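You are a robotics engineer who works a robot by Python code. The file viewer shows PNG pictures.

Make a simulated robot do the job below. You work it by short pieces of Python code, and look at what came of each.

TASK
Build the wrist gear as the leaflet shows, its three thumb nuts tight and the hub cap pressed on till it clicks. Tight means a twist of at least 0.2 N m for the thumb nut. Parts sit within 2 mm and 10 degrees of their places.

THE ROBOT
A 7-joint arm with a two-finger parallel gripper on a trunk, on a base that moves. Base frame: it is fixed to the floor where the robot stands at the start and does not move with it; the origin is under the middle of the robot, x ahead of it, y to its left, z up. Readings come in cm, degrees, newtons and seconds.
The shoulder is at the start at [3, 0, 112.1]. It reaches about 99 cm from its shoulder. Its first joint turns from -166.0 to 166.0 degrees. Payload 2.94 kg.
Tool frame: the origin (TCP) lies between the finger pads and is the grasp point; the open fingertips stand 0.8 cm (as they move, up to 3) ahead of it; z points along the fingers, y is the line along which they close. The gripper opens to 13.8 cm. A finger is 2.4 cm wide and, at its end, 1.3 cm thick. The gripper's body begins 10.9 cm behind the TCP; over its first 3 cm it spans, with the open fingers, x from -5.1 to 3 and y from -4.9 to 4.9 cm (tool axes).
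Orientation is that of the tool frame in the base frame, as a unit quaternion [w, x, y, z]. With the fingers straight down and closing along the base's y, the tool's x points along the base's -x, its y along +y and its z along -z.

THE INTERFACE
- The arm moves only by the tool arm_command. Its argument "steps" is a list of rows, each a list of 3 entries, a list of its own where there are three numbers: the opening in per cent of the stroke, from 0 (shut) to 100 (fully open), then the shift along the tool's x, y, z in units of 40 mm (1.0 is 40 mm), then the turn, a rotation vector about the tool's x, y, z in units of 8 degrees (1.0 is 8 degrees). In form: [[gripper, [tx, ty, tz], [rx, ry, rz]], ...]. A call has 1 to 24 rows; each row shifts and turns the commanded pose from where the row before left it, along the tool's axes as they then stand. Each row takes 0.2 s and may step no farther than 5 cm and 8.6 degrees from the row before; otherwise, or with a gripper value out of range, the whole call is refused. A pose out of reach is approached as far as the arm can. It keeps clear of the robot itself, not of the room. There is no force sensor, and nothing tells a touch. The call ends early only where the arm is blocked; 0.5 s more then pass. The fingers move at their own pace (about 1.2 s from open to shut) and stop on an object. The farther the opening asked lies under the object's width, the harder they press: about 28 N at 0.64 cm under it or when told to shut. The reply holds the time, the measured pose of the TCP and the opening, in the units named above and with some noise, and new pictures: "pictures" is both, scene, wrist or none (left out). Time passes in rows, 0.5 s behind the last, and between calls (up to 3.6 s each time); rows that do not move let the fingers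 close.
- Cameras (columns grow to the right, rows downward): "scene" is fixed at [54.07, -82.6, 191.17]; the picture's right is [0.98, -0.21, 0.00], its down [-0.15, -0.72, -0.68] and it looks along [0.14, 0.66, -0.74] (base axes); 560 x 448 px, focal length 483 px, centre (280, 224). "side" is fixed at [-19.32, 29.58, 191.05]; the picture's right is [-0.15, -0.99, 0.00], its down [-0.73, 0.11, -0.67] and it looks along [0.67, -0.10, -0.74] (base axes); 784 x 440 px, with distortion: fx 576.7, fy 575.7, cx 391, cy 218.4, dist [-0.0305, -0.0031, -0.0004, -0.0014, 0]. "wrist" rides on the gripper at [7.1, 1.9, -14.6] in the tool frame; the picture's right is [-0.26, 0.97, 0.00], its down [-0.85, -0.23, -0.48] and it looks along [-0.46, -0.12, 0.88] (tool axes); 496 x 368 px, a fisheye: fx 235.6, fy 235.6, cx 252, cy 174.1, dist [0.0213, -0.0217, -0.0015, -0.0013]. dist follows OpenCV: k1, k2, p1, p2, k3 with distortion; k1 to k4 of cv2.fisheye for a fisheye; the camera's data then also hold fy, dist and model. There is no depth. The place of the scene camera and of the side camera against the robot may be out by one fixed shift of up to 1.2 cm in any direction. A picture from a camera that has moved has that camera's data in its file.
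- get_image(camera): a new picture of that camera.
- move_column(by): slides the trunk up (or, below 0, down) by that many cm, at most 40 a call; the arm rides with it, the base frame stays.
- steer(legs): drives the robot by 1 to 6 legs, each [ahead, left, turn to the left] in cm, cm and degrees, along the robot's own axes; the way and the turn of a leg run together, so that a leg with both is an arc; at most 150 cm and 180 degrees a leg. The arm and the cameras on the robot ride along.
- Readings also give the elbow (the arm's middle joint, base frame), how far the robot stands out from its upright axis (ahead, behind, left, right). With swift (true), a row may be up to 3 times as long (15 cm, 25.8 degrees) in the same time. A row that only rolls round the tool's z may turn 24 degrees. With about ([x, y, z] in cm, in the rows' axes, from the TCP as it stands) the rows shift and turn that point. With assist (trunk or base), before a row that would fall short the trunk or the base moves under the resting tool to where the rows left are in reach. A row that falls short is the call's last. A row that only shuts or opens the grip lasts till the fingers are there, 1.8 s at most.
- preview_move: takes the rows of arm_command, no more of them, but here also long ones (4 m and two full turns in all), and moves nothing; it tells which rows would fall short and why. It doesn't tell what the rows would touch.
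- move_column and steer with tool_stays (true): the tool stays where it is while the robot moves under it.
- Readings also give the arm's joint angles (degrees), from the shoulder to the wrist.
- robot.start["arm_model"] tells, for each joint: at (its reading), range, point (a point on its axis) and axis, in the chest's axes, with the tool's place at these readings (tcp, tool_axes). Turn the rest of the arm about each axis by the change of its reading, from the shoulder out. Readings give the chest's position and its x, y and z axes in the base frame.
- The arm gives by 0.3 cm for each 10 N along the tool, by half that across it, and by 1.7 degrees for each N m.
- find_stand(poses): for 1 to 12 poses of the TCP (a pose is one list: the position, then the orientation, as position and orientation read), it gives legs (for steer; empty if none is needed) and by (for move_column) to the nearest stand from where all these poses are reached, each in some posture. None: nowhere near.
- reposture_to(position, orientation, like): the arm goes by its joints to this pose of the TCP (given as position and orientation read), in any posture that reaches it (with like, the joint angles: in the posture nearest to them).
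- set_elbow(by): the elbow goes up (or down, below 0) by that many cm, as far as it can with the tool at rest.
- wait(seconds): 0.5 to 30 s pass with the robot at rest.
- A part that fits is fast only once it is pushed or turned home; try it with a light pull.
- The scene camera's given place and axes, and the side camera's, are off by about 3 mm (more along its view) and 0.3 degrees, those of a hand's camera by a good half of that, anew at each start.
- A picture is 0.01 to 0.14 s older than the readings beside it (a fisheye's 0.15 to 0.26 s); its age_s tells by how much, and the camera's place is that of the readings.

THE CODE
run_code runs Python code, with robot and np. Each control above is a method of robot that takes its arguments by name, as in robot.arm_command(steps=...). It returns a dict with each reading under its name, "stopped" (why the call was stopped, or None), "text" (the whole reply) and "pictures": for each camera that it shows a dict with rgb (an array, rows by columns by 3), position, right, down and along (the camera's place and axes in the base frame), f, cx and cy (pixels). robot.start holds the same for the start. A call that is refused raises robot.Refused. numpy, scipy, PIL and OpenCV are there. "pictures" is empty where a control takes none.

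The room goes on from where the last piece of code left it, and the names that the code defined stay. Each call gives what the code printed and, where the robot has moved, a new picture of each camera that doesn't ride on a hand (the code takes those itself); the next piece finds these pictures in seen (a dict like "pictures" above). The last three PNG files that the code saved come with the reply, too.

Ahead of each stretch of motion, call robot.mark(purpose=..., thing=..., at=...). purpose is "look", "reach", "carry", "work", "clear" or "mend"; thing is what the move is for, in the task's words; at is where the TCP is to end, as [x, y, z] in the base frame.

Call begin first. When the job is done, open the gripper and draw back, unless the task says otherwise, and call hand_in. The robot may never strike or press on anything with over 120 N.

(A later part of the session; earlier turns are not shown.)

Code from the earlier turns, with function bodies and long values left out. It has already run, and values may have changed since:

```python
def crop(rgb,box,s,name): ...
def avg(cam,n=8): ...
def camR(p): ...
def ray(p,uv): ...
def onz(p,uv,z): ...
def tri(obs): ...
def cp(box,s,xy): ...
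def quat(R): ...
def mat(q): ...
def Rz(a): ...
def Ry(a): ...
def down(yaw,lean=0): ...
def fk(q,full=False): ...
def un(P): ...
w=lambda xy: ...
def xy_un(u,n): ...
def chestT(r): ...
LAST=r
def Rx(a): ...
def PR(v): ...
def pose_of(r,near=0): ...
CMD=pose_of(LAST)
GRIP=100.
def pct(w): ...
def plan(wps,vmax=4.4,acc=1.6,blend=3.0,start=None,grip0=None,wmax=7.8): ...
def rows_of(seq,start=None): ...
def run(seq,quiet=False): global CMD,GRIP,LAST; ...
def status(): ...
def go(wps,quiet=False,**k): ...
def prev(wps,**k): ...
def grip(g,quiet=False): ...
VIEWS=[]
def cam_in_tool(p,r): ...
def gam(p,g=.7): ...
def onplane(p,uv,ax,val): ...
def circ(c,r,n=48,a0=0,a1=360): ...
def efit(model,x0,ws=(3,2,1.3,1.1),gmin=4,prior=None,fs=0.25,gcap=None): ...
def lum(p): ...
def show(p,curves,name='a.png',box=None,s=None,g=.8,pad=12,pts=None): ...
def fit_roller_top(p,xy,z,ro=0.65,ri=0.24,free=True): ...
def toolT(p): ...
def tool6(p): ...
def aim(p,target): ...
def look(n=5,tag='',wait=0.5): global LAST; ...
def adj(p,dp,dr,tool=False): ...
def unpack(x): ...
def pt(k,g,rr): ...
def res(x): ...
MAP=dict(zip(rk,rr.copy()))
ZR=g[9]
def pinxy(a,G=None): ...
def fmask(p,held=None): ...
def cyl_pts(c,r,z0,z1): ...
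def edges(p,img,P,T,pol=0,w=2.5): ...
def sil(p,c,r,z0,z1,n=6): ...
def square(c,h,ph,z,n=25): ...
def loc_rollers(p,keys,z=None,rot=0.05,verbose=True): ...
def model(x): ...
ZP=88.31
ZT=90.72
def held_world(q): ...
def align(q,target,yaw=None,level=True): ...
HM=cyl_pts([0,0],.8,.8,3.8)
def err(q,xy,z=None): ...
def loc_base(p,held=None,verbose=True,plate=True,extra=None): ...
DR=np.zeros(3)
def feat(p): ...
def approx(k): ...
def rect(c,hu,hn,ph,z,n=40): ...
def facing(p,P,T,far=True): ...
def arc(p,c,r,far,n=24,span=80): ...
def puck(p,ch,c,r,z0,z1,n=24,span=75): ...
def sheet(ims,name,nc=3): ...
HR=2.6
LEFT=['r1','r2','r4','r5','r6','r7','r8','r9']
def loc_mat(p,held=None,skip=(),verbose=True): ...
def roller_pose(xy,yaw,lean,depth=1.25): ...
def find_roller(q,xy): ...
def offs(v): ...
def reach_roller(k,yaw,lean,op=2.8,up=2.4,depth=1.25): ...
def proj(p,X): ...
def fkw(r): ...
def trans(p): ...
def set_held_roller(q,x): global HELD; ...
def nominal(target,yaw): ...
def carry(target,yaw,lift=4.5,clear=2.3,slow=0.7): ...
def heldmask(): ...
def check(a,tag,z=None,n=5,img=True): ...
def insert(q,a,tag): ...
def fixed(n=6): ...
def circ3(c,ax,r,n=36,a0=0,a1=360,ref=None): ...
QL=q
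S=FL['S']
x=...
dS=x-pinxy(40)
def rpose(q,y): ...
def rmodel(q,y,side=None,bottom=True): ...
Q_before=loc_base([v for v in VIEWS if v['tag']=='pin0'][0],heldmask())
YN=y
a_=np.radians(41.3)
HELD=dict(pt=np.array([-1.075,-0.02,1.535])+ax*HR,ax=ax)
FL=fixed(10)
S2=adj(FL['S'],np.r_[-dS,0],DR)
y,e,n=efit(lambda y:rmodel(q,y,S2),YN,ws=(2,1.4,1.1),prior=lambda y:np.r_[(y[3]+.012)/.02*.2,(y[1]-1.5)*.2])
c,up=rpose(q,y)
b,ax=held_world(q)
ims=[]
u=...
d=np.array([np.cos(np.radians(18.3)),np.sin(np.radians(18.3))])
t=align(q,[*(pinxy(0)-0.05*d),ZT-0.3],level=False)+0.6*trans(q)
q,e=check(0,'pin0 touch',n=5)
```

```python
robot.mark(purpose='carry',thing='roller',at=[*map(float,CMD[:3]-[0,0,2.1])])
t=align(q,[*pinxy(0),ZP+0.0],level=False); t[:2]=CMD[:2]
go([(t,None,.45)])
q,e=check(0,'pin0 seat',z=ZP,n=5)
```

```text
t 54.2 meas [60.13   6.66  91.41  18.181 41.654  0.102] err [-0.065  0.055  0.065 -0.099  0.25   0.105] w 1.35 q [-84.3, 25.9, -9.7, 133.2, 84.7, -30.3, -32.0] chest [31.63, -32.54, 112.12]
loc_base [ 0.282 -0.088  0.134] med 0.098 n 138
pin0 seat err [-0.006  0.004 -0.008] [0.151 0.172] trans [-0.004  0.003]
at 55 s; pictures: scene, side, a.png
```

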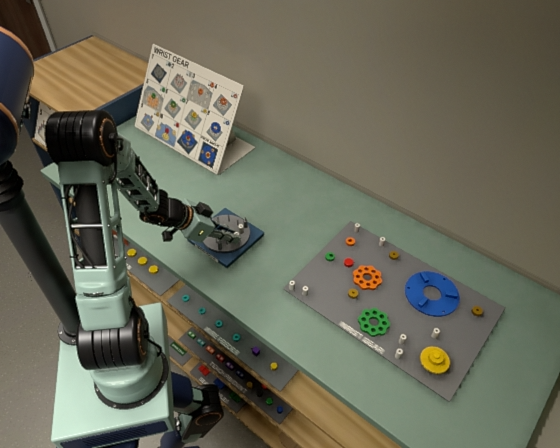

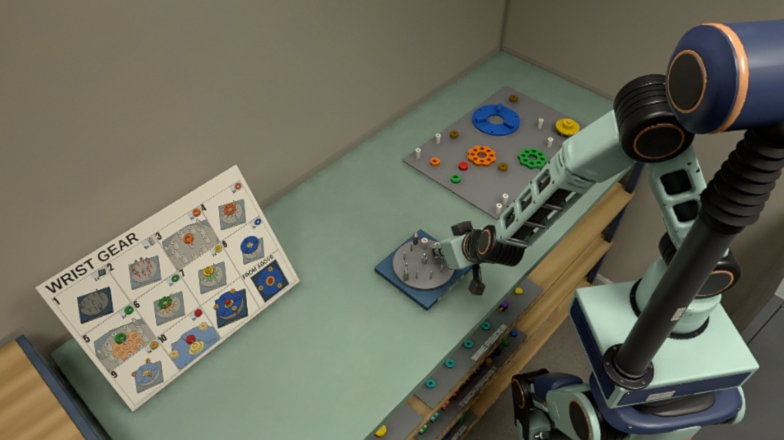

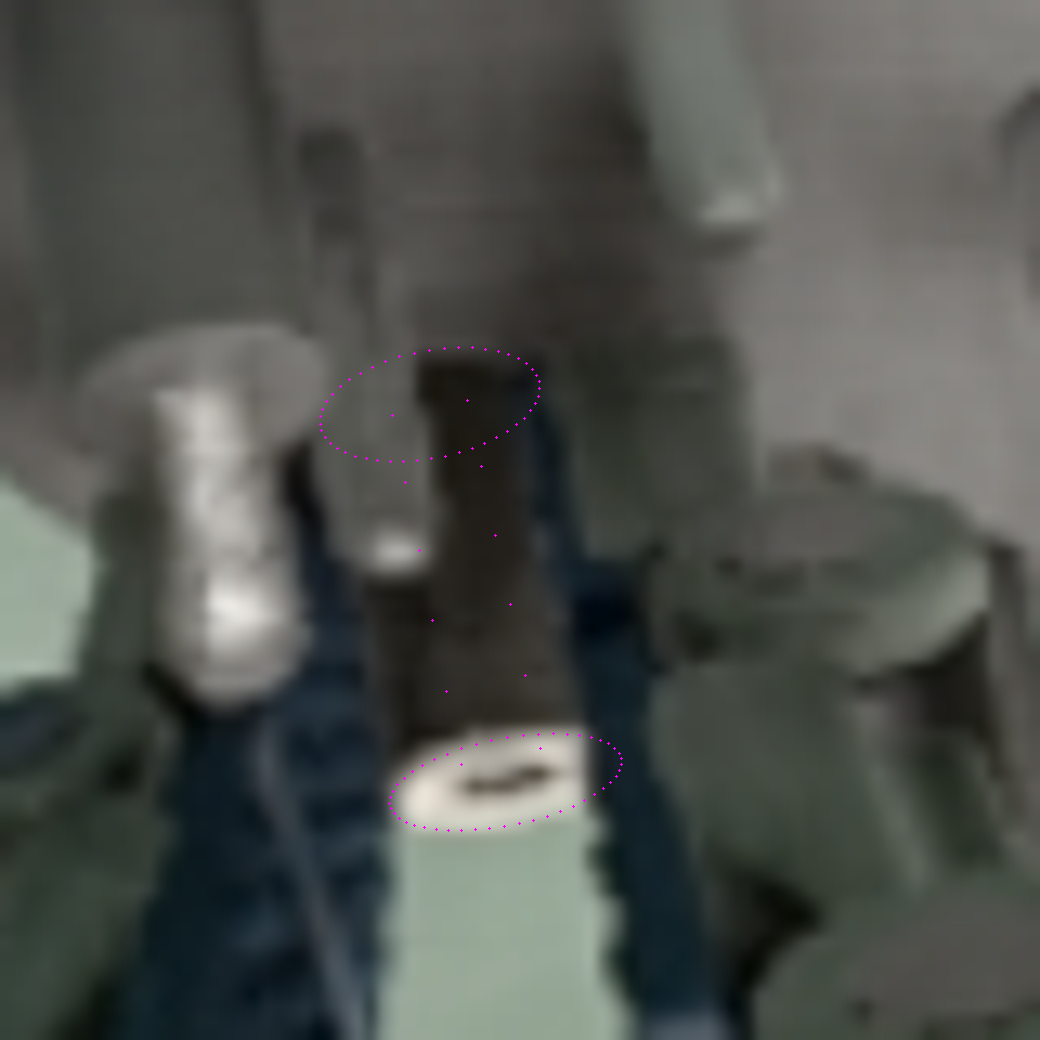

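```python
def set_held_roller(q,x):
    global HELD
    X=onz(q,proj(q,[*x,ZR]),ZR-0.06)[0]
    tp,R=toolT(q); top=R.T@(X-tp); y=top[1]; top[1]=-0.015; ax=R.T@[0,0,-1]; ax[1]=0; HELD=dict(pt=top+ax*HR,ax=ax); print('held',top,'y was %.3f'%y,ax)
def release(w=2.2,thing='roller'):
    robot.mark(purpose='clear',thing=thing,at=[*map(float,CMD[:3])]); grip(pct(w),True)
def pick_roller(k,yaw,lean,up=2.4,op=2.8):
    wps=reach_roller(k,yaw,lean,op=op,up=up); go(wps,quiet=True)
    V=look(4,k+' hover'); q=loc_mat(V,skip=[k]); x,e,n=find_roller(q,MAP[k]); print('hover',x-MAP[k],e,n,'trans',trans(V)[:2])
    if n<44 or e>.3 or np.linalg.norm(x-MAP[k])>.35:
        show(q,[circ([*x,ZR],.69)[0]],box=(130,60,370,260)); raise RuntimeError('roller not where expected')
    t=aim(q,roller_pose(x,yaw,lean))+0.8*trans(V)
    go([(t+[0,0,1.3,0,0,0],),(t,None,0.6)],blend=.6,quiet=True)
    V=look(4,k+' grasp'); q=loc_mat(V,skip=[k]); x,e,n=find_roller(q,x); tp,R=toolT(q); it=R.T@(np.r_[x,ZR]-tp); print('grasp',x-MAP[k],e,n,'in tool',it)
    im1=show(q,[circ([*x,ZR],.69)[0],circ([*x,ZR-HR],.69)[0]],None,box=(215,115,295,195),s=8)
    if n<40 or abs(it[1])>.45: im1.save('a.png'); raise RuntimeError('off centre')
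    seq=[]
    if abs(it[1])>.12:
        t=CMD.copy(); t[:3]+=R[:,1]*it[1]*.75; seq=[(t,GRIP)]
    else: t=CMD.copy()
    run(seq+[(t,pct(0.8))],True); LEFT.remove(k)
    V=look(6,k+' held'); q=loc_mat(V,HM); x2,e,n=find_roller(q,x); print('held',x2-x,e,n,'w',LAST['gripper_width'],'z',tool6(q)[2],fkw(V['r'])[2],V['r']['position'][2])
    set_held_roller(q,x2)
    im2=show(q,[circ([*x2,ZR],.69)[0],circ([*x2,ZR-HR],.69)[0]],None,box=(215,115,295,195),s=8,g=.6)
    sheet([im1,im2],'b.png',2); return q
release()
q=pick_roller('r2',25,14)
```

```text
loc_mat [ 0.02   0.032 -0.014] med 0.269 n 216
hover [0.009 0.045] 0.16150213548035103 48 trans [ 0.042 -0.154]
loc_mat [-0.155 -0.044  0.049] med 0.295 n 203
grasp [0.015 0.014] 0.3154445095971795 32 in tool [-0.4    0.149  1.291]
Traceback (most recent call last):
  File "code42", line 28, in <module>
    q=pick_roller('r2',25,14)
  File "code42", line 17, in pick_roller
    if n<40 or abs(it[1])>.45: im1.save('a.png'); raise RuntimeError('off centre')
                                                  ^^^^^^^^^^^^^^^^^^^^^^^^^^^^^^^^
RuntimeError: off centre
at 61 s; pictures: scene, side, a.png
```

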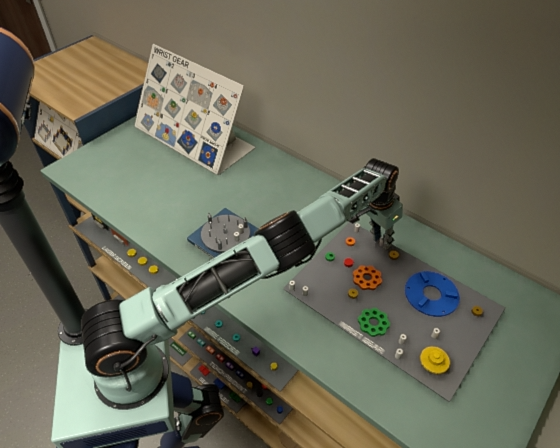

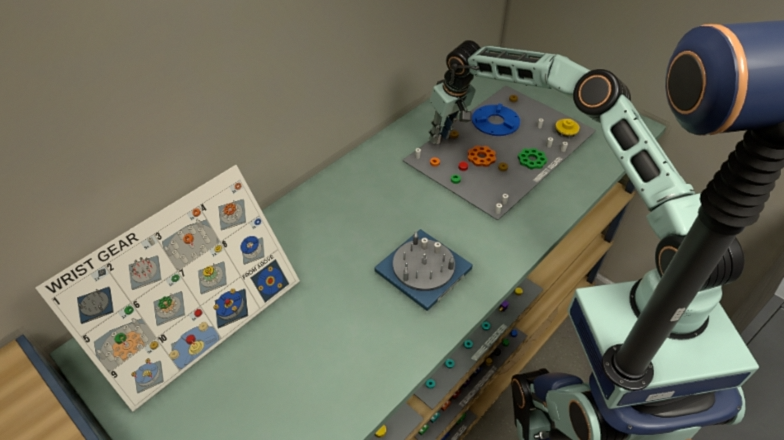

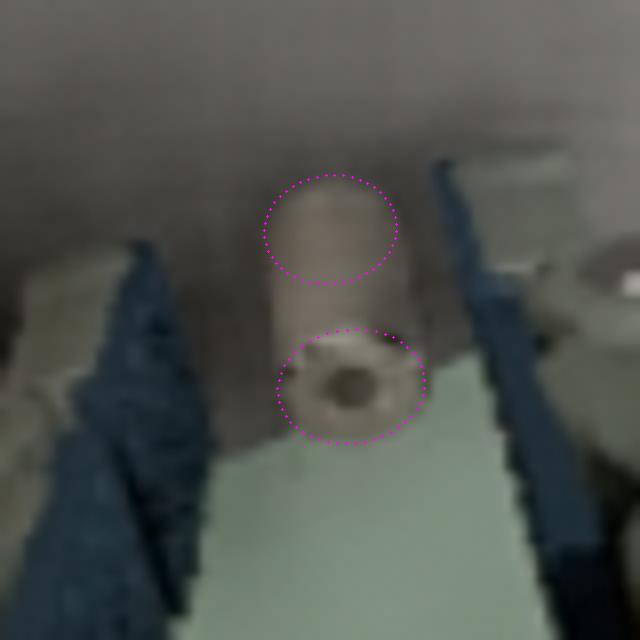

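```python
def find_roller(q,xy):
    L=q['L']; p=dict(q); p.pop('mask',None)
    x,e,n=efit(lambda x:[(p,p['rgbf'],*circ([x[0],x[1],ZR],.69,30),0),(p,L,*circ([x[0],x[1],ZR],.28,22),-1)],xy,ws=(2.5,1.6,1.2,1.0),gmin=2.5)
    return x,e,n
def close_roller(k,x,it,R,im1=None):
    seq=[]; t=CMD.copy()
    if abs(it[1])>.12: t[:3]+=R[:,1]*it[1]*.8; seq=[(t,GRIP)]
    run(seq+[(t,pct(0.8))],True); LEFT.remove(k)
    V=look(6,k+' held'); q=loc_mat(V,HM); x2,e,n=find_roller(q,x); print('held',x2-x,e,n,'w',LAST['gripper_width'],'z',tool6(q)[2],fkw(V['r'])[2],V['r']['position'][2])
    set_held_roller(q,x2)
    im2=show(q,[circ([*x2,ZR],.69)[0],circ([*x2,ZR-HR],.69)[0]],None,box=(215,115,295,195),s=8,g=.6)
    sheet([im1 or im2,im2],'b.png',2); return q
def pick_roller(k,yaw,lean,up=2.4,op=2.8):
    wps=reach_roller(k,yaw,lean,op=op,up=up); go(wps,quiet=True)
    V=look(4,k+' hover'); q=loc_mat(V,skip=[k]); x,e,n=find_roller(q,MAP[k]); print('hover',x-MAP[k],e,n,'trans',trans(V)[:2])
    if n<36 or e>.35 or np.linalg.norm(x-MAP[k])>.35:
        show(q,[circ([*x,ZR],.69)[0]],box=(130,60,370,260)); raise RuntimeError('roller not where expected')
    t=aim(q,roller_pose(x,yaw,lean))+0.55*trans(V)
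    go([(t+[0,0,1.3,0,0,0],),(t,None,0.6)],blend=.6,quiet=True)
    V=look(4,k+' grasp'); q=loc_mat(V,skip=[k]); x,e,n=find_roller(q,x); tp,R=toolT(q); it=R.T@(np.r_[x,ZR]-tp); print('grasp',x-MAP[k],e,n,'in tool',it)
    im1=show(q,[circ([*x,ZR],.69)[0],circ([*x,ZR-HR],.69)[0]],None,box=(215,115,295,195),s=8)
    if n<30 or abs(it[1])>.45: im1.save('a.png'); raise RuntimeError('off centre')
    return close_roller(k,x,it,R,im1)
def side_check(q,a):
    F=fixed(5); S2=adj(F['S'],np.r_[-dS,0],DR); b,ax=held_world(q); ims=[]
    for p in (S2,F['C']):
        u=proj(p,[*pinxy(a),92.5])[0].astype(int)
        ims.append(show(p,[circ(b,.7,16)[0],circ(b-ax*HR,.7,16)[0],sil(p,pinxy(a),.24,ZP,ZT)[0]],None,box=(u[0]-16,u[1]-16,u[0]+16,u[1]+16),s=18))
    sheet(ims,'c.png',2)
def bring(a,yaw):
    wps=carry([*pinxy(a),ZT+.5],yaw)
    robot.mark(purpose='carry',thing='roller',at=[*map(float,wps[-1][0][:3]-[0,0,2.9])])
    go(wps,quiet=True); return check(a,'pin%d'%a)
V=VIEWS[-1]; q=loc_mat(V,skip=['r2']); x,e,n=find_roller(q,MAP['r2']); tp,R=toolT(q); it=R.T@(np.r_[x,ZR]-tp); print(it,e,n)
q=close_roller('r2',x,it,R)
q,e=bring(200,73.4); side_check(q,200)
```

```text
loc_mat [-0.155 -0.044  0.049] med 0.295 n 203
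[-0.416  0.208  1.295] 0.21632660531232037 47
loc_mat [-0.032  0.073 -0.034] med 0.251 n 201
held [ 0.054 -0.113] 0.13790402773438415 43 w 1.31 z 89.85590706877674 90.09585780619004 89.91
held [-0.376 -0.015  1.306] y was -0.036 [0.241 0.    0.971]
loc_base [0.152 0.037 0.111] med 0.142 n 185
pin200 err [-0.038  0.134  0.501] [ 0.05  -0.305] trans [-0.221 -0.199]
at 67 s; pictures: scene, side, b.png, a.png, c.png
```

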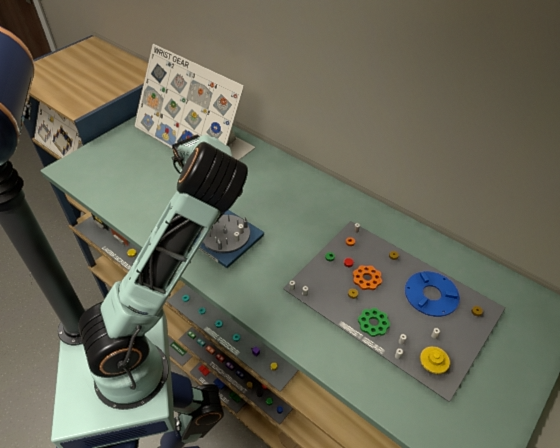

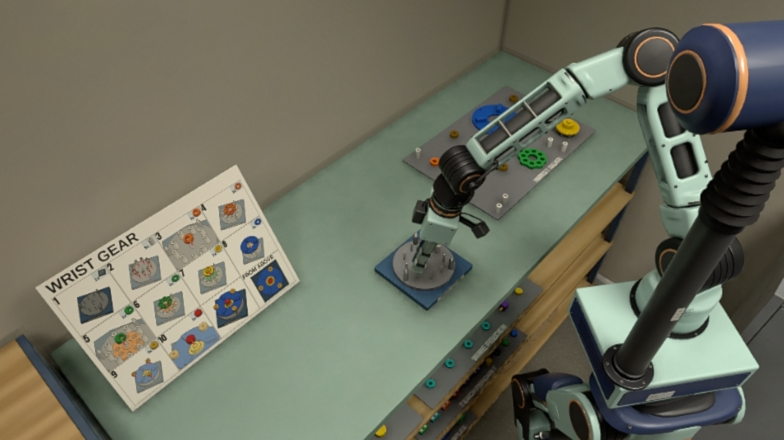

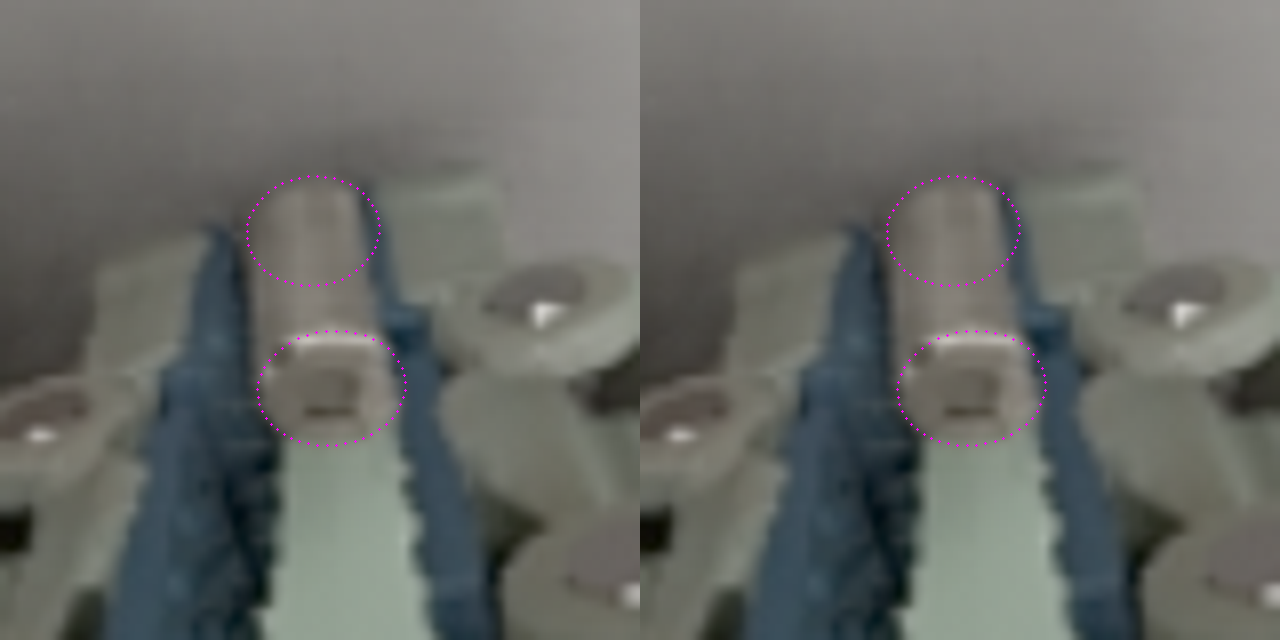

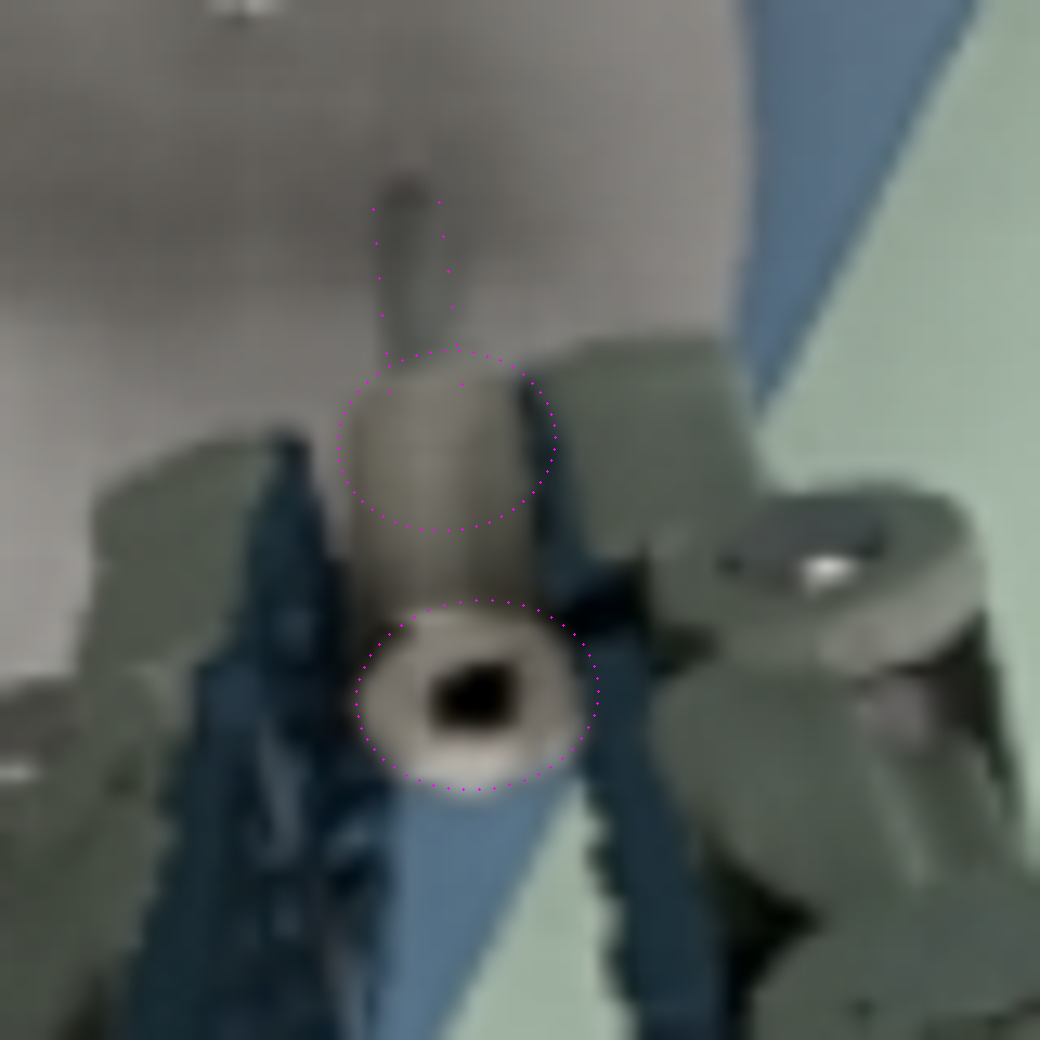

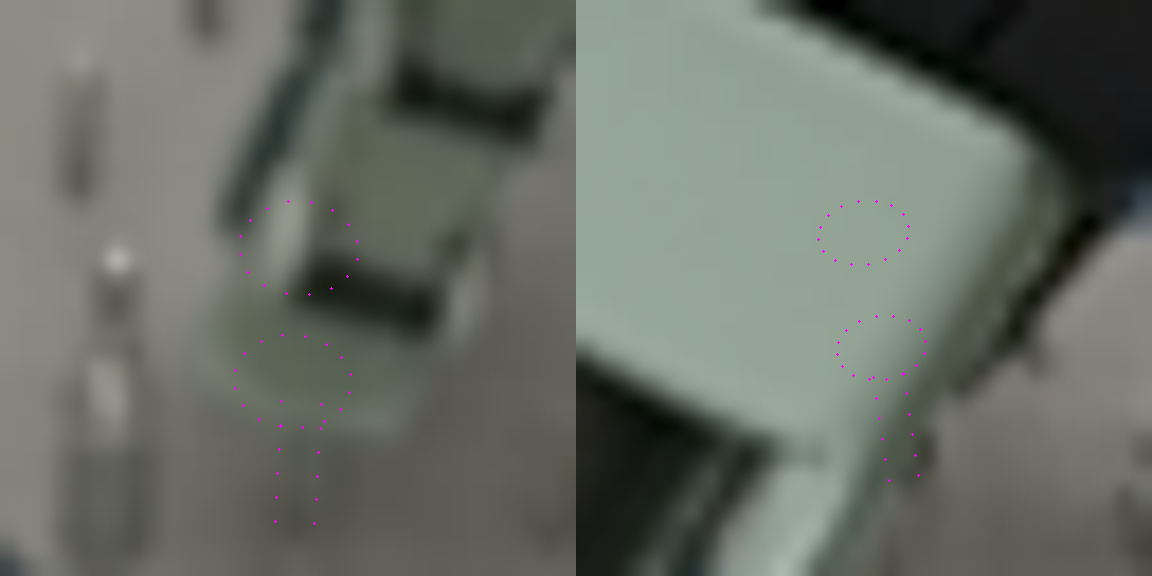

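```python
def trans(p):
    e=0.6*fkw(p['r'])+0.4*np.array(p['r']['position'])-p['cmd'][:3]; d=p['cmd'][:2]-[34.65,-32.5]; d/=np.linalg.norm(d)
    return np.r_[e[:2]+0.05*d,0,0,0,0]
def insert(q,a):
    tag='pin%d'%a; e=err(q,pinxy(a))[0]
    for i in range(4):
        if np.hypot(*e[:2])<0.06 and np.hypot(*(e[:2]-.5*trans(q)[:2]))<0.08: break
        t=align(q,[*pinxy(a),ZT+max(0.12,0.22-.05*i)],level=(i==0))
        if i==0: t+=0.45*trans(q); t[3:]=CMD[3:]+0.7*(t[3:]-CMD[3:])
        else: t[:2]=CMD[:2]+0.7*(t[:2]-CMD[:2])+0.2*trans(q)[:2]
        go([(t,None,0.15)],quiet=True); q,e=check(a,tag+' line',n=3,img=False)
    t=align(q,[*pinxy(a),ZT-0.4],level=False); t[:2]=CMD[:2]+0.5*(t[:2]-CMD[:2])+0.25*trans(q)[:2]
    go([(t,None,0.22)],quiet=True)
    q2,e=check(a,tag+' touch',n=3)
    if e[2]>-0.27 or np.hypot(*e[:2])>0.16: print('NOT IN'); return q2,False
    t=align(q2,[*pinxy(a),ZP-0.04],level=False); t[:2]=CMD[:2]+.4*(t[:2]-CMD[:2])
    go([(t,None,0.6)],quiet=True)
    q3,e=check(a,tag+' seat',z=ZP,n=3)
    sheet([q2['im'].resize((600,600)),q3['im'].resize((600,600))],'a.png',2)
    return q3,abs(e[2])<0.2
print(LAST['position'],fkw(LAST),CMD,tool6(q))
q,ok=insert(q,200); print(ok)
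```

```text
[55.14, 12.67, 94.95] [55.146 12.507 94.977] [55.379 12.733 95.097 73.4   13.972 -0.2  ] [55.087 12.8   95.002 73.422 13.644 -0.14 ]
loc_base [0.111 0.128 0.02 ] med 0.133 n 186
pin200 line err [ 0.052 -0.036  0.415] [0.196 0.216] trans [-0.068 -0.158]
loc_base [ 0.15  -0.02  -0.006] med 0.155 n 184
pin200 line err [ 0.053 -0.043  0.038] [0.154 0.23 ] trans [ 0.002 -0.12 ]
loc_base [0.403 0.019 0.038] med 0.142 n 182
pin200 line err [-0.037 -0.03   0.147] [0.096 0.231] trans [-0.013 -0.173]
loc_base [ 0.157 -0.064  0.166] med 0.122 n 181
pin200 touch err [ 0.006 -0.026 -0.428] [0.208 0.214] trans [-0.077 -0.115]
loc_base [ 0.138 -0.047  0.054] med 0.101 n 179
pin200 seat err [ 0.005 -0.012  0.056] [0.095 0.135] trans [-0.029 -0.065]
True
at 74 s; pictures: scene, side, a.png
```

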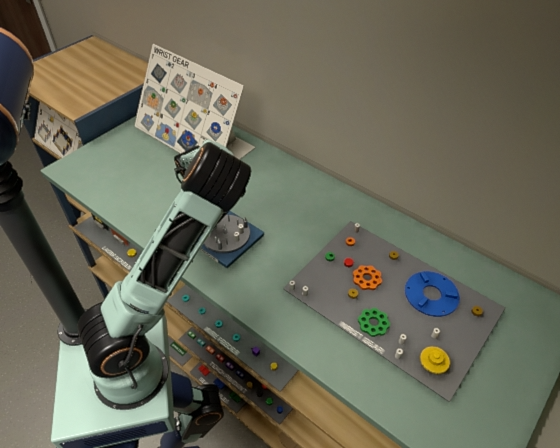

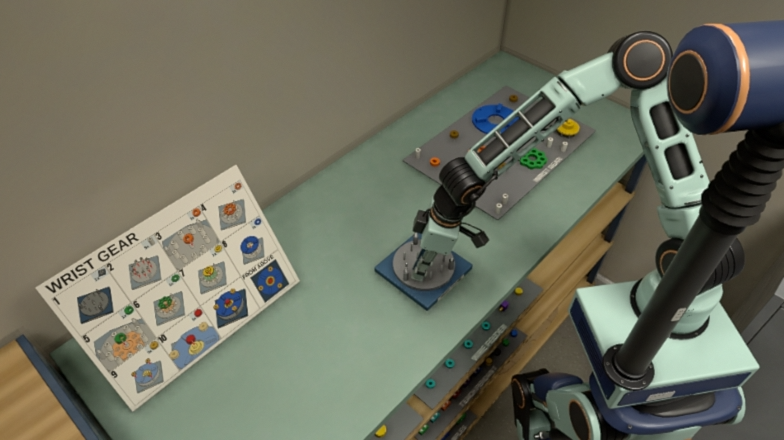

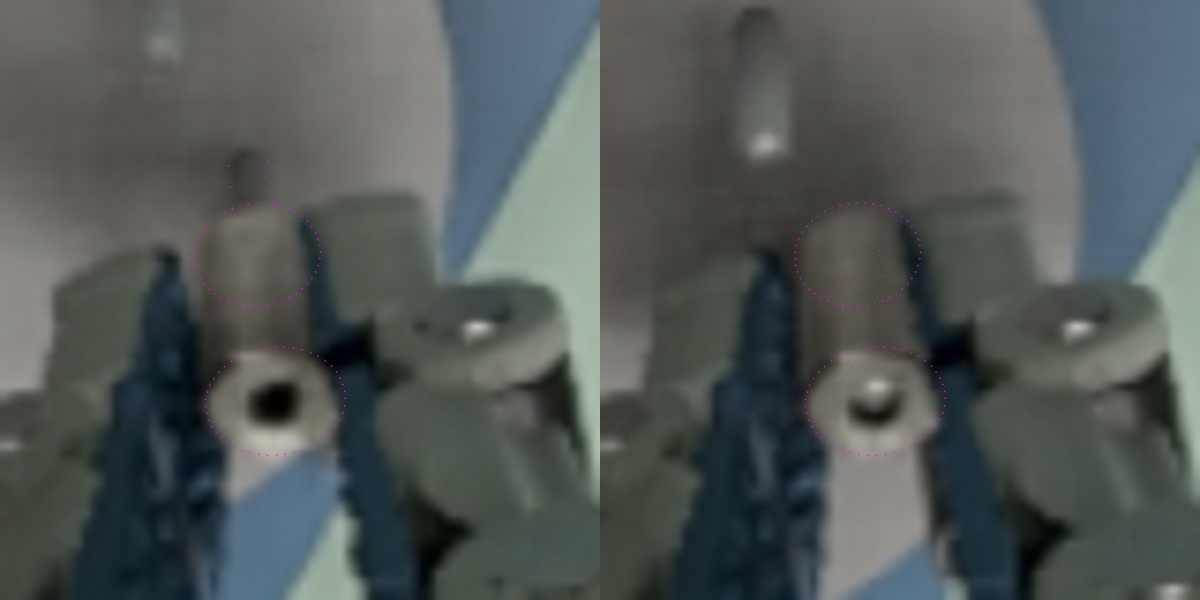

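```python
def insert(q,a):
    tag='pin%d'%a; e=err(q,pinxy(a))[0]
    for i in range(4):
        if np.hypot(*e[:2])<(0.07 if i==0 else 0.09): break
        t=align(q,[*pinxy(a),ZT+max(0.12,0.22-.05*i)],level=(i==0))
        if i==0: t+=0.3*trans(q); t[3:]=CMD[3:]+0.6*(t[3:]-CMD[3:])
        else: t[:2]=CMD[:2]+0.7*(t[:2]-CMD[:2])
        go([(t,None,0.15)],quiet=True); q,e=check(a,tag+' line',n=3,img=False)
    t=align(q,[*pinxy(a),ZT-0.4],level=False); t[:2]=CMD[:2]+0.55*(t[:2]-CMD[:2])+0.15*trans(q)[:2]
    go([(t,None,0.22)],quiet=True)
    q2,e=check(a,tag+' touch',n=3)
    if e[2]>-0.25 or np.hypot(*e[:2])>0.16: print('NOT IN'); return q2,False
    t=align(q2,[*pinxy(a),ZP-0.04],level=False); t[:2]=CMD[:2]+.4*(t[:2]-CMD[:2])
    go([(t,None,0.6)],quiet=True)
    q3,e=check(a,tag+' seat',z=ZP,n=3)
    sheet([q2['im'].resize((600,600)),q3['im'].resize((600,600))],'a.png',2)
    return q3,abs(e[2])<0.2
release()
q=pick_roller('r1',32,11)
q,e=bring(240,98.4)
```

```text
loc_mat [-0.047 -0.003 -0.021] med 0.182 n 189
hover [0.056 0.081] 0.13988245755136142 49 trans [-0.095 -0.058]
loc_mat [-0.021  0.028 -0.046] med 0.179 n 173
grasp [0.001 0.073] 0.16800185149681096 45 in tool [-0.084  0.05   0.884]
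loc_mat [-0.024  0.028 -0.048] med 0.153 n 175
held [ 0.037 -0.054] 0.1892363160804767 42 w 1.36 z 89.59834564082018 89.64338003038947 89.73
held [-0.119 -0.015  0.959] y was -0.024 [0.187 0.    0.982]
loc_base [ 0.227  0.212 -0.051] med 0.142 n 174
pin240 err [0.176 0.212 0.495] [-0.062  0.05 ] trans [ 0.032 -0.087]
at 85 s; pictures: scene, side, b.png, a.png
```

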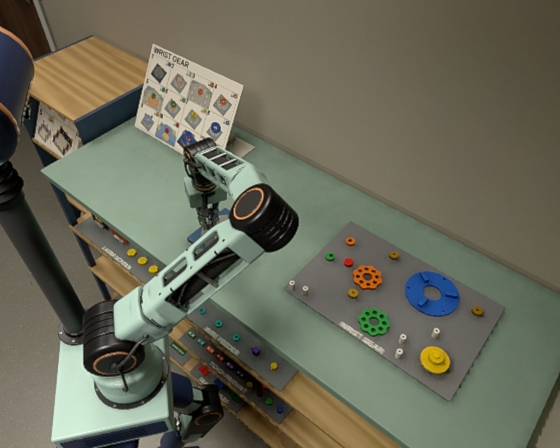

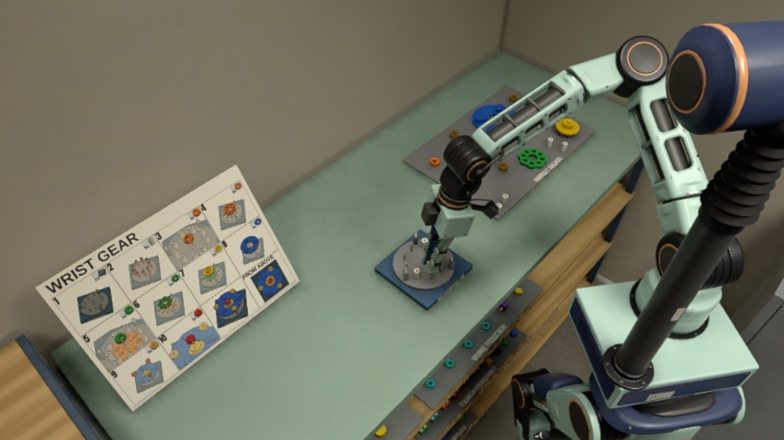

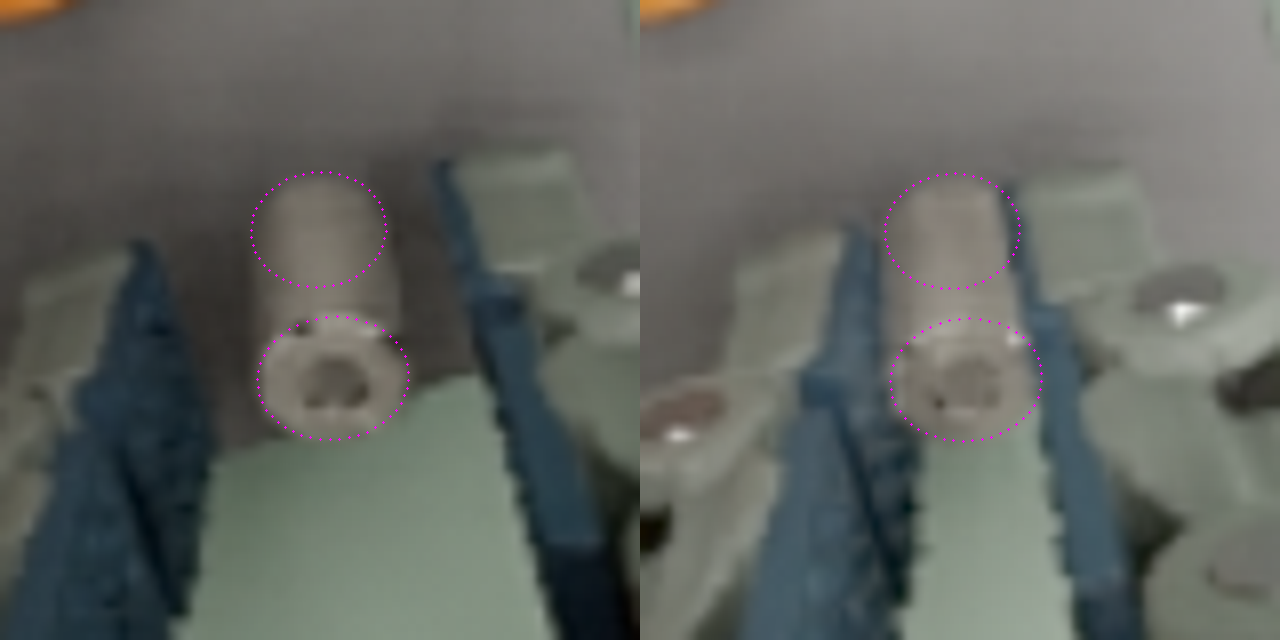

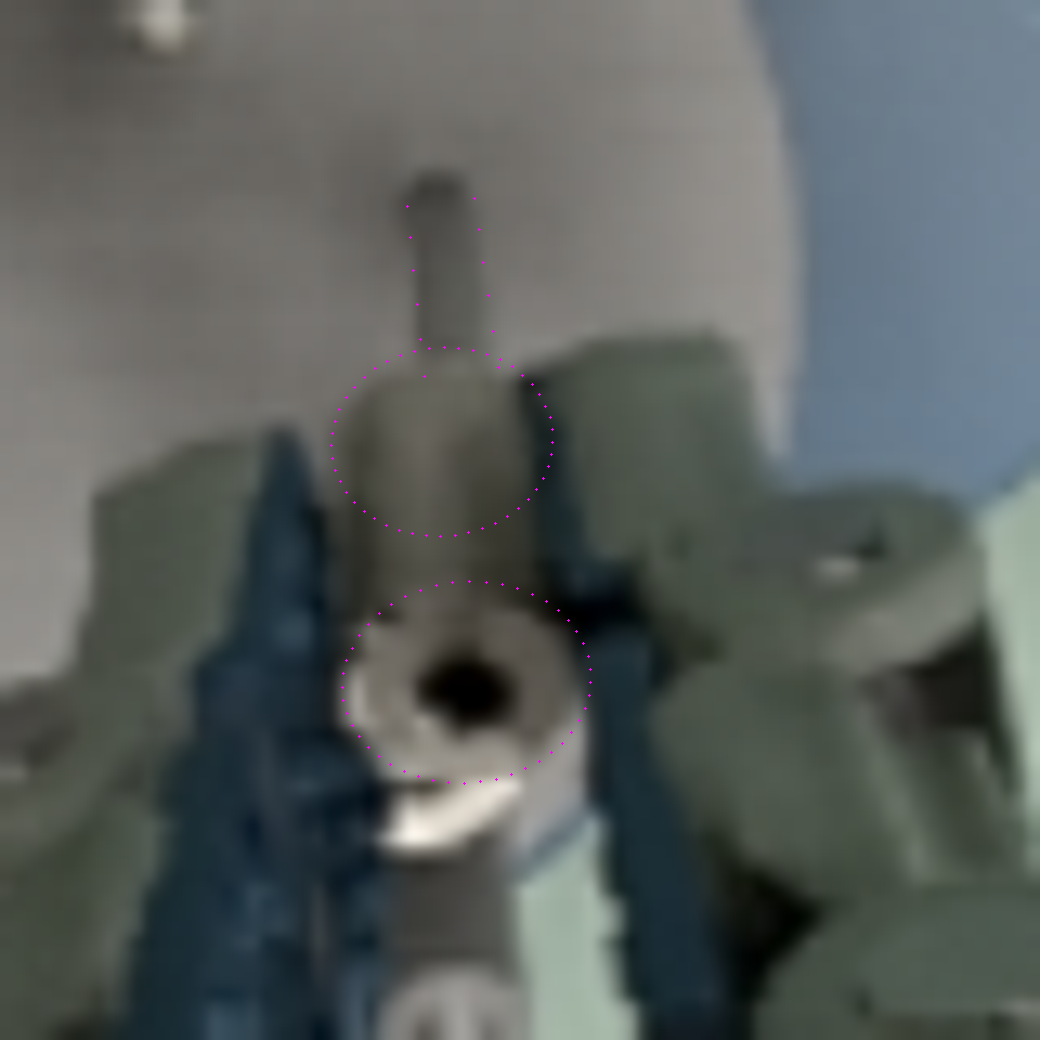

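```python
BOFF=np.array([0.0,0.03,0.1,0,0.05,-0.2])
def refit_hole(q,gain=0.7):
    p=dict(q); p.pop('mask',None); b,ax=held_world(q); c=b-ax*HR
    x,e,n=efit(lambda x:[(p,p['L'],*circ([x[0],x[1],c[2]],x[2],24),-1)],[c[0],c[1],.28],ws=(1.6,1.2,1.0),gmin=6)
    tp,R=toolT(q); d=R.T@np.r_[x[:2]-c[:2],0]; print('hole refit',d,x[2],e,n)
    if n>=20 and e<.25 and .22<x[2]<.33 and np.linalg.norm(d)<.12: HELD['pt']=HELD['pt']+gain*d
refit_hole(q)
q,ok=insert(q,240); print(ok)
```

```text
hole refit [-0.063 -0.019  0.012] 0.27623418153395907 0.12776464309500613 24
loc_base [ 0.212  0.022 -0.033] med 0.129 n 169
pin240 line err [0.057 0.089 0.264] [-0.006  0.053] trans [0.064 0.07 ]
loc_base [ 0.176 -0.006  0.006] med 0.123 n 165
pin240 line err [ 0.043 -0.012  0.177] [-0.089  0.074] trans [0.055 0.005]
loc_base [0.166 0.152 0.057] med 0.120 n 167
pin240 touch err [ 0.005  0.007 -0.395] [-0.207  0.009] trans [ 0.019 -0.026]
loc_base [ 0.133  0.073 -0.093] med 0.150 n 163
pin240 seat err [-0.006 -0.034 -0.   ] [0.14  0.135] trans [-0.03  -0.067]
True
at 91 s; pictures: scene, side, a.png
```

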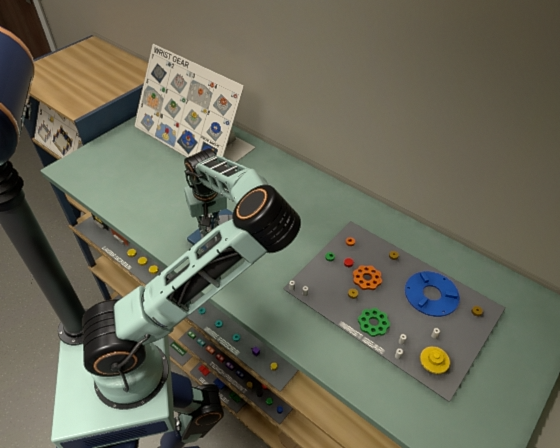

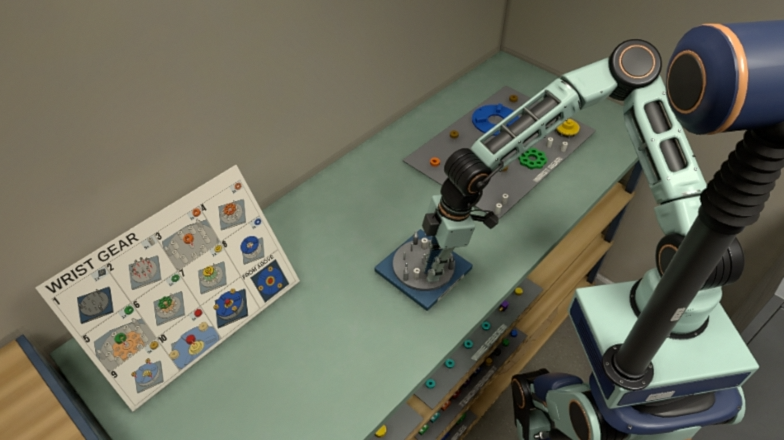

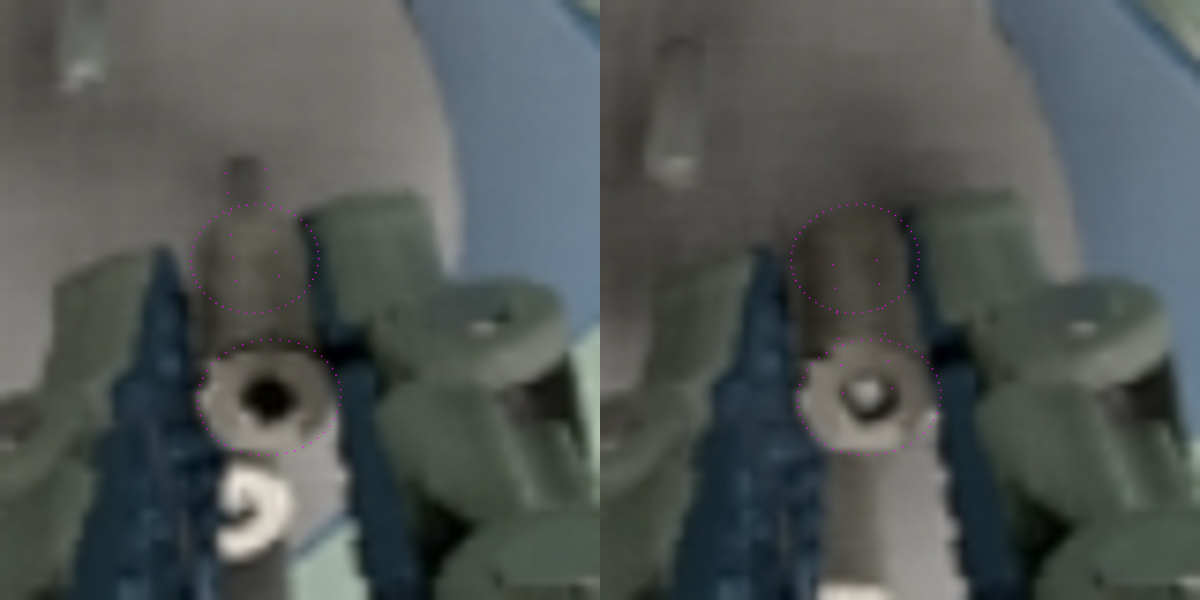

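```python
def do_roller(k,yaw,lean,a,yaw2):
    release()
    q=pick_roller(k,yaw,lean)
    if not 1.2<LAST['gripper_width']<1.45: raise RuntimeError('grip')
    q,e=bring(a,yaw2); refit_hole(q)
    if np.hypot(*e[:2])>.6: raise RuntimeError('far off')
    q,ok=insert(q,a); print('OK' if ok else 'FAILED'); status(); return q,ok
q,ok=do_roller('r8',0,6,120,-21.6)
```

```text
loc_mat [-0.289 -0.021 -0.047] med 0.271 n 228
hover [-0.025 -0.026] 0.20941786848209734 51 trans [-0.066 -0.106]
loc_mat [-0.147  0.068 -0.04 ] med 0.305 n 217
grasp [-0.019 -0.039] 0.1705171996546972 48 in tool [-0.126 -0.014  1.121]
loc_mat [-0.324 -0.112  0.029] med 0.334 n 217
held [-0.019 -0.033] 0.23069918618386817 40 w 1.35 z 89.79639989669558 89.90963920782559 89.93
held [-0.144 -0.015  1.14 ] y was -0.038 [0.11  0.    0.994]
loc_base [-0.119 -0.132 -0.133] med 0.121 n 180
pin120 err [-0.125 -0.008  0.374] [-0.287  0.027] trans [0.038 0.02 ]
hole refit [ 0.005 -0.045 -0.   ] 0.2946818218370973 0.17811409542696519 23
loc_base [-0.17  -0.081 -0.074] med 0.130 n 178
pin120 line err [ 0.015 -0.035  0.369] [ 0.005 -0.176] trans [ 0.035 -0.008]
loc_base [-0.2   -0.075 -0.083] med 0.147 n 179
pin120 touch err [-0.095  0.    -0.417] [-0.047 -0.163] trans [-0.025 -0.007]
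loc_base [-0.201 -0.139  0.136] med 0.112 n 172
pin120 seat err [-0.09  -0.013  0.034] [ 0.041 -0.168] trans [-0.073 -0.022]
OK
t 108.8 meas [ 60.59   15.01   92.03  -21.574   6.338  -0.193] err [-0.079 -0.106 -0.051  0.031 -0.166 -0.041] w 1.35 q [-28.0, 51.7, 56.0, 91.4, 127.1, -66.4, -58.9] chest [31.57, -32.51, 112.13]
at 109 s; pictures: scene, side, b.png, a.png
```

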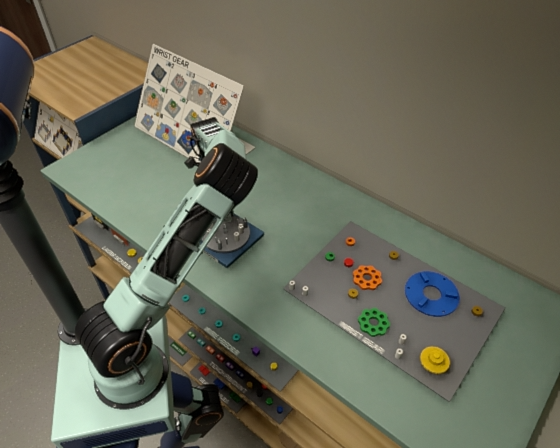

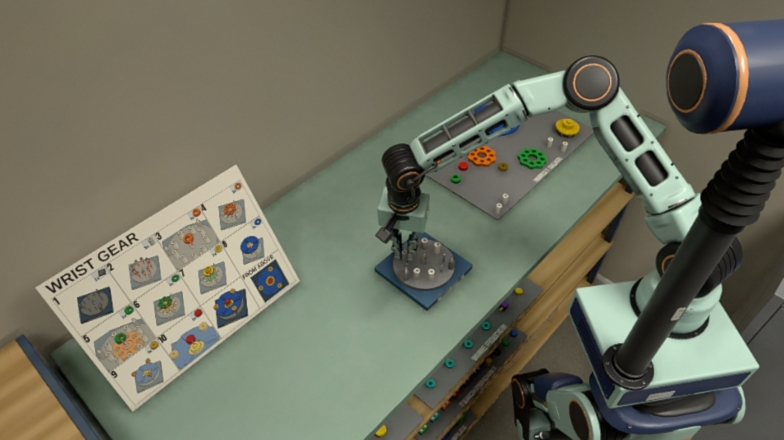

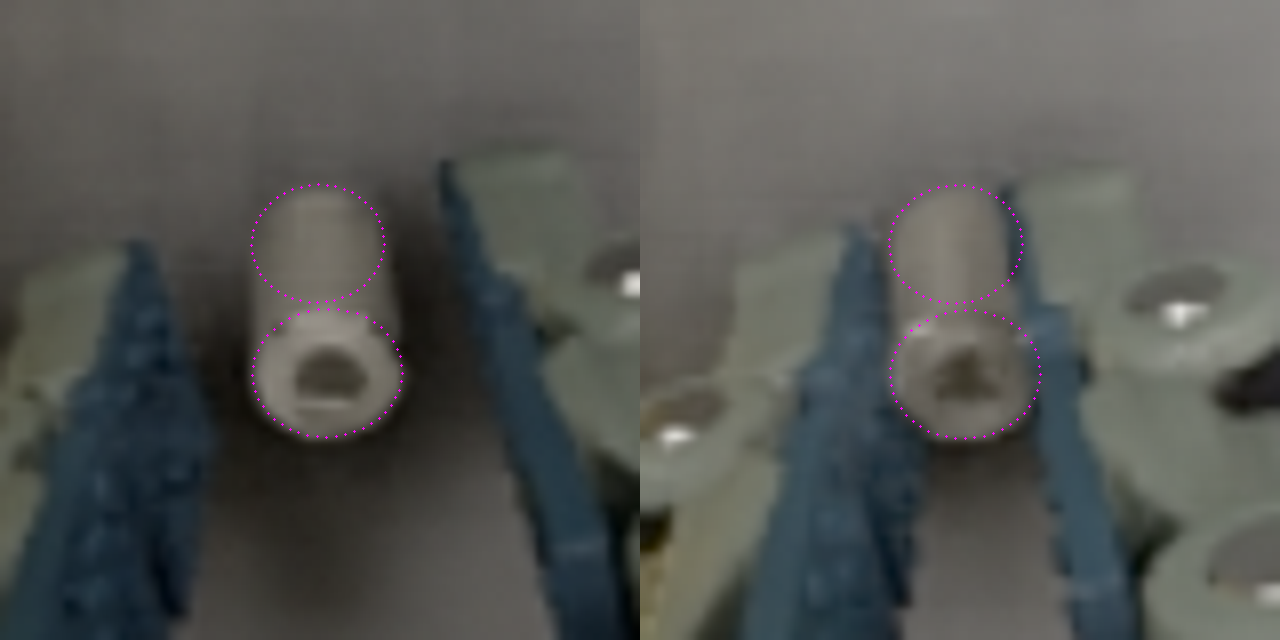

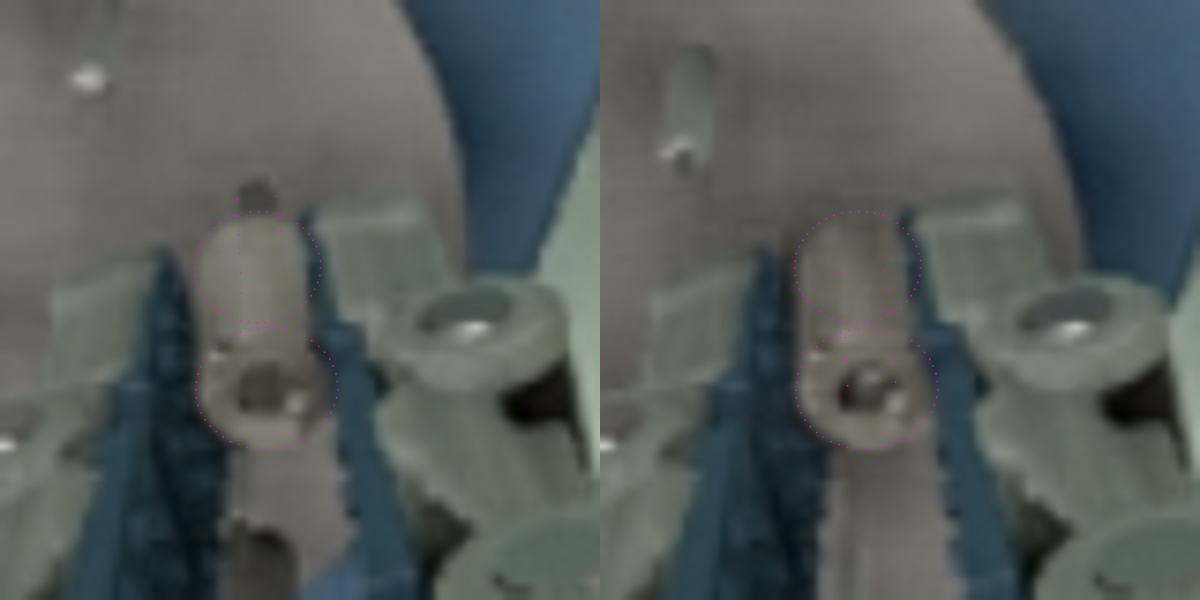

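```python
q,ok=do_roller('r7',24,0,160,3.4)
```

```text
loc_mat [-0.07  -0.057 -0.022] med 0.181 n 105
hover [ 0.081 -0.171] 0.14650578407528514 50 trans [-0.034 -0.177]
loc_mat [ 0.049 -0.119 -0.224] med 0.165 n 97
grasp [ 0.112 -0.233] 0.0972548219123909 51 in tool [0.049 0.015 0.992]
loc_mat [ 0.134 -0.098 -0.138] med 0.209 n 100
held [-0.011  0.015] 0.09531833805448052 50 w 1.4 z 89.73965153923875 90.05616489751975 89.83
held [ 0.013 -0.015  1.061] y was -0.006 [-0.002  0.     1.   ]
loc_base [-0.105 -0.034  0.003] med 0.131 n 170
pin160 err [-0.035 -0.175  0.563] [-0.039 -0.133] trans [ 0.079 -0.206]
hole refit [-0.07  -0.053 -0.   ] 0.26638239169583544 0.19831395311912312 24
loc_base [-0.056 -0.136 -0.01 ] med 0.117 n 168
pin160 line err [-0.053  0.097  0.225] [-0.093 -0.219] trans [ 0.038 -0.072]
loc_base [-0.063 -0.139 -0.02 ] med 0.120 n 167
pin160 line err [-0.051  0.094  0.215] [-0.093 -0.221] trans [ 0.001 -0.004]
loc_base [-0.01  -0.023  0.025] med 0.129 n 168
pin160 line err [-0.025 -0.011  0.044] [-0.277 -0.092] trans [-0.103 -0.015]
loc_base [-0.192 -0.079 -0.031] med 0.089 n 170
pin160 touch err [-0.032 -0.008 -0.349] [-0.268 -0.187] trans [-0.016 -0.045]
loc_base [-0.128 -0.065  0.057] med 0.129 n 162
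pin160 seat err [-0.034 -0.037  0.15 ] [-0.063  0.046] trans [ 0.001 -0.009]
OK
t 128.6 meas [57.83  14.93  92.12   3.437 -0.114  0.003] err [-0.037 -0.113  0.177  0.036 -0.05   0.125] w 1.4 q [-22.1, 56.1, 65.4, 93.8, 125.5, -67.5, -82.0] chest [31.62, -32.6, 112.02]
at 129 s; pictures: scene, side, b.png, a.png
```

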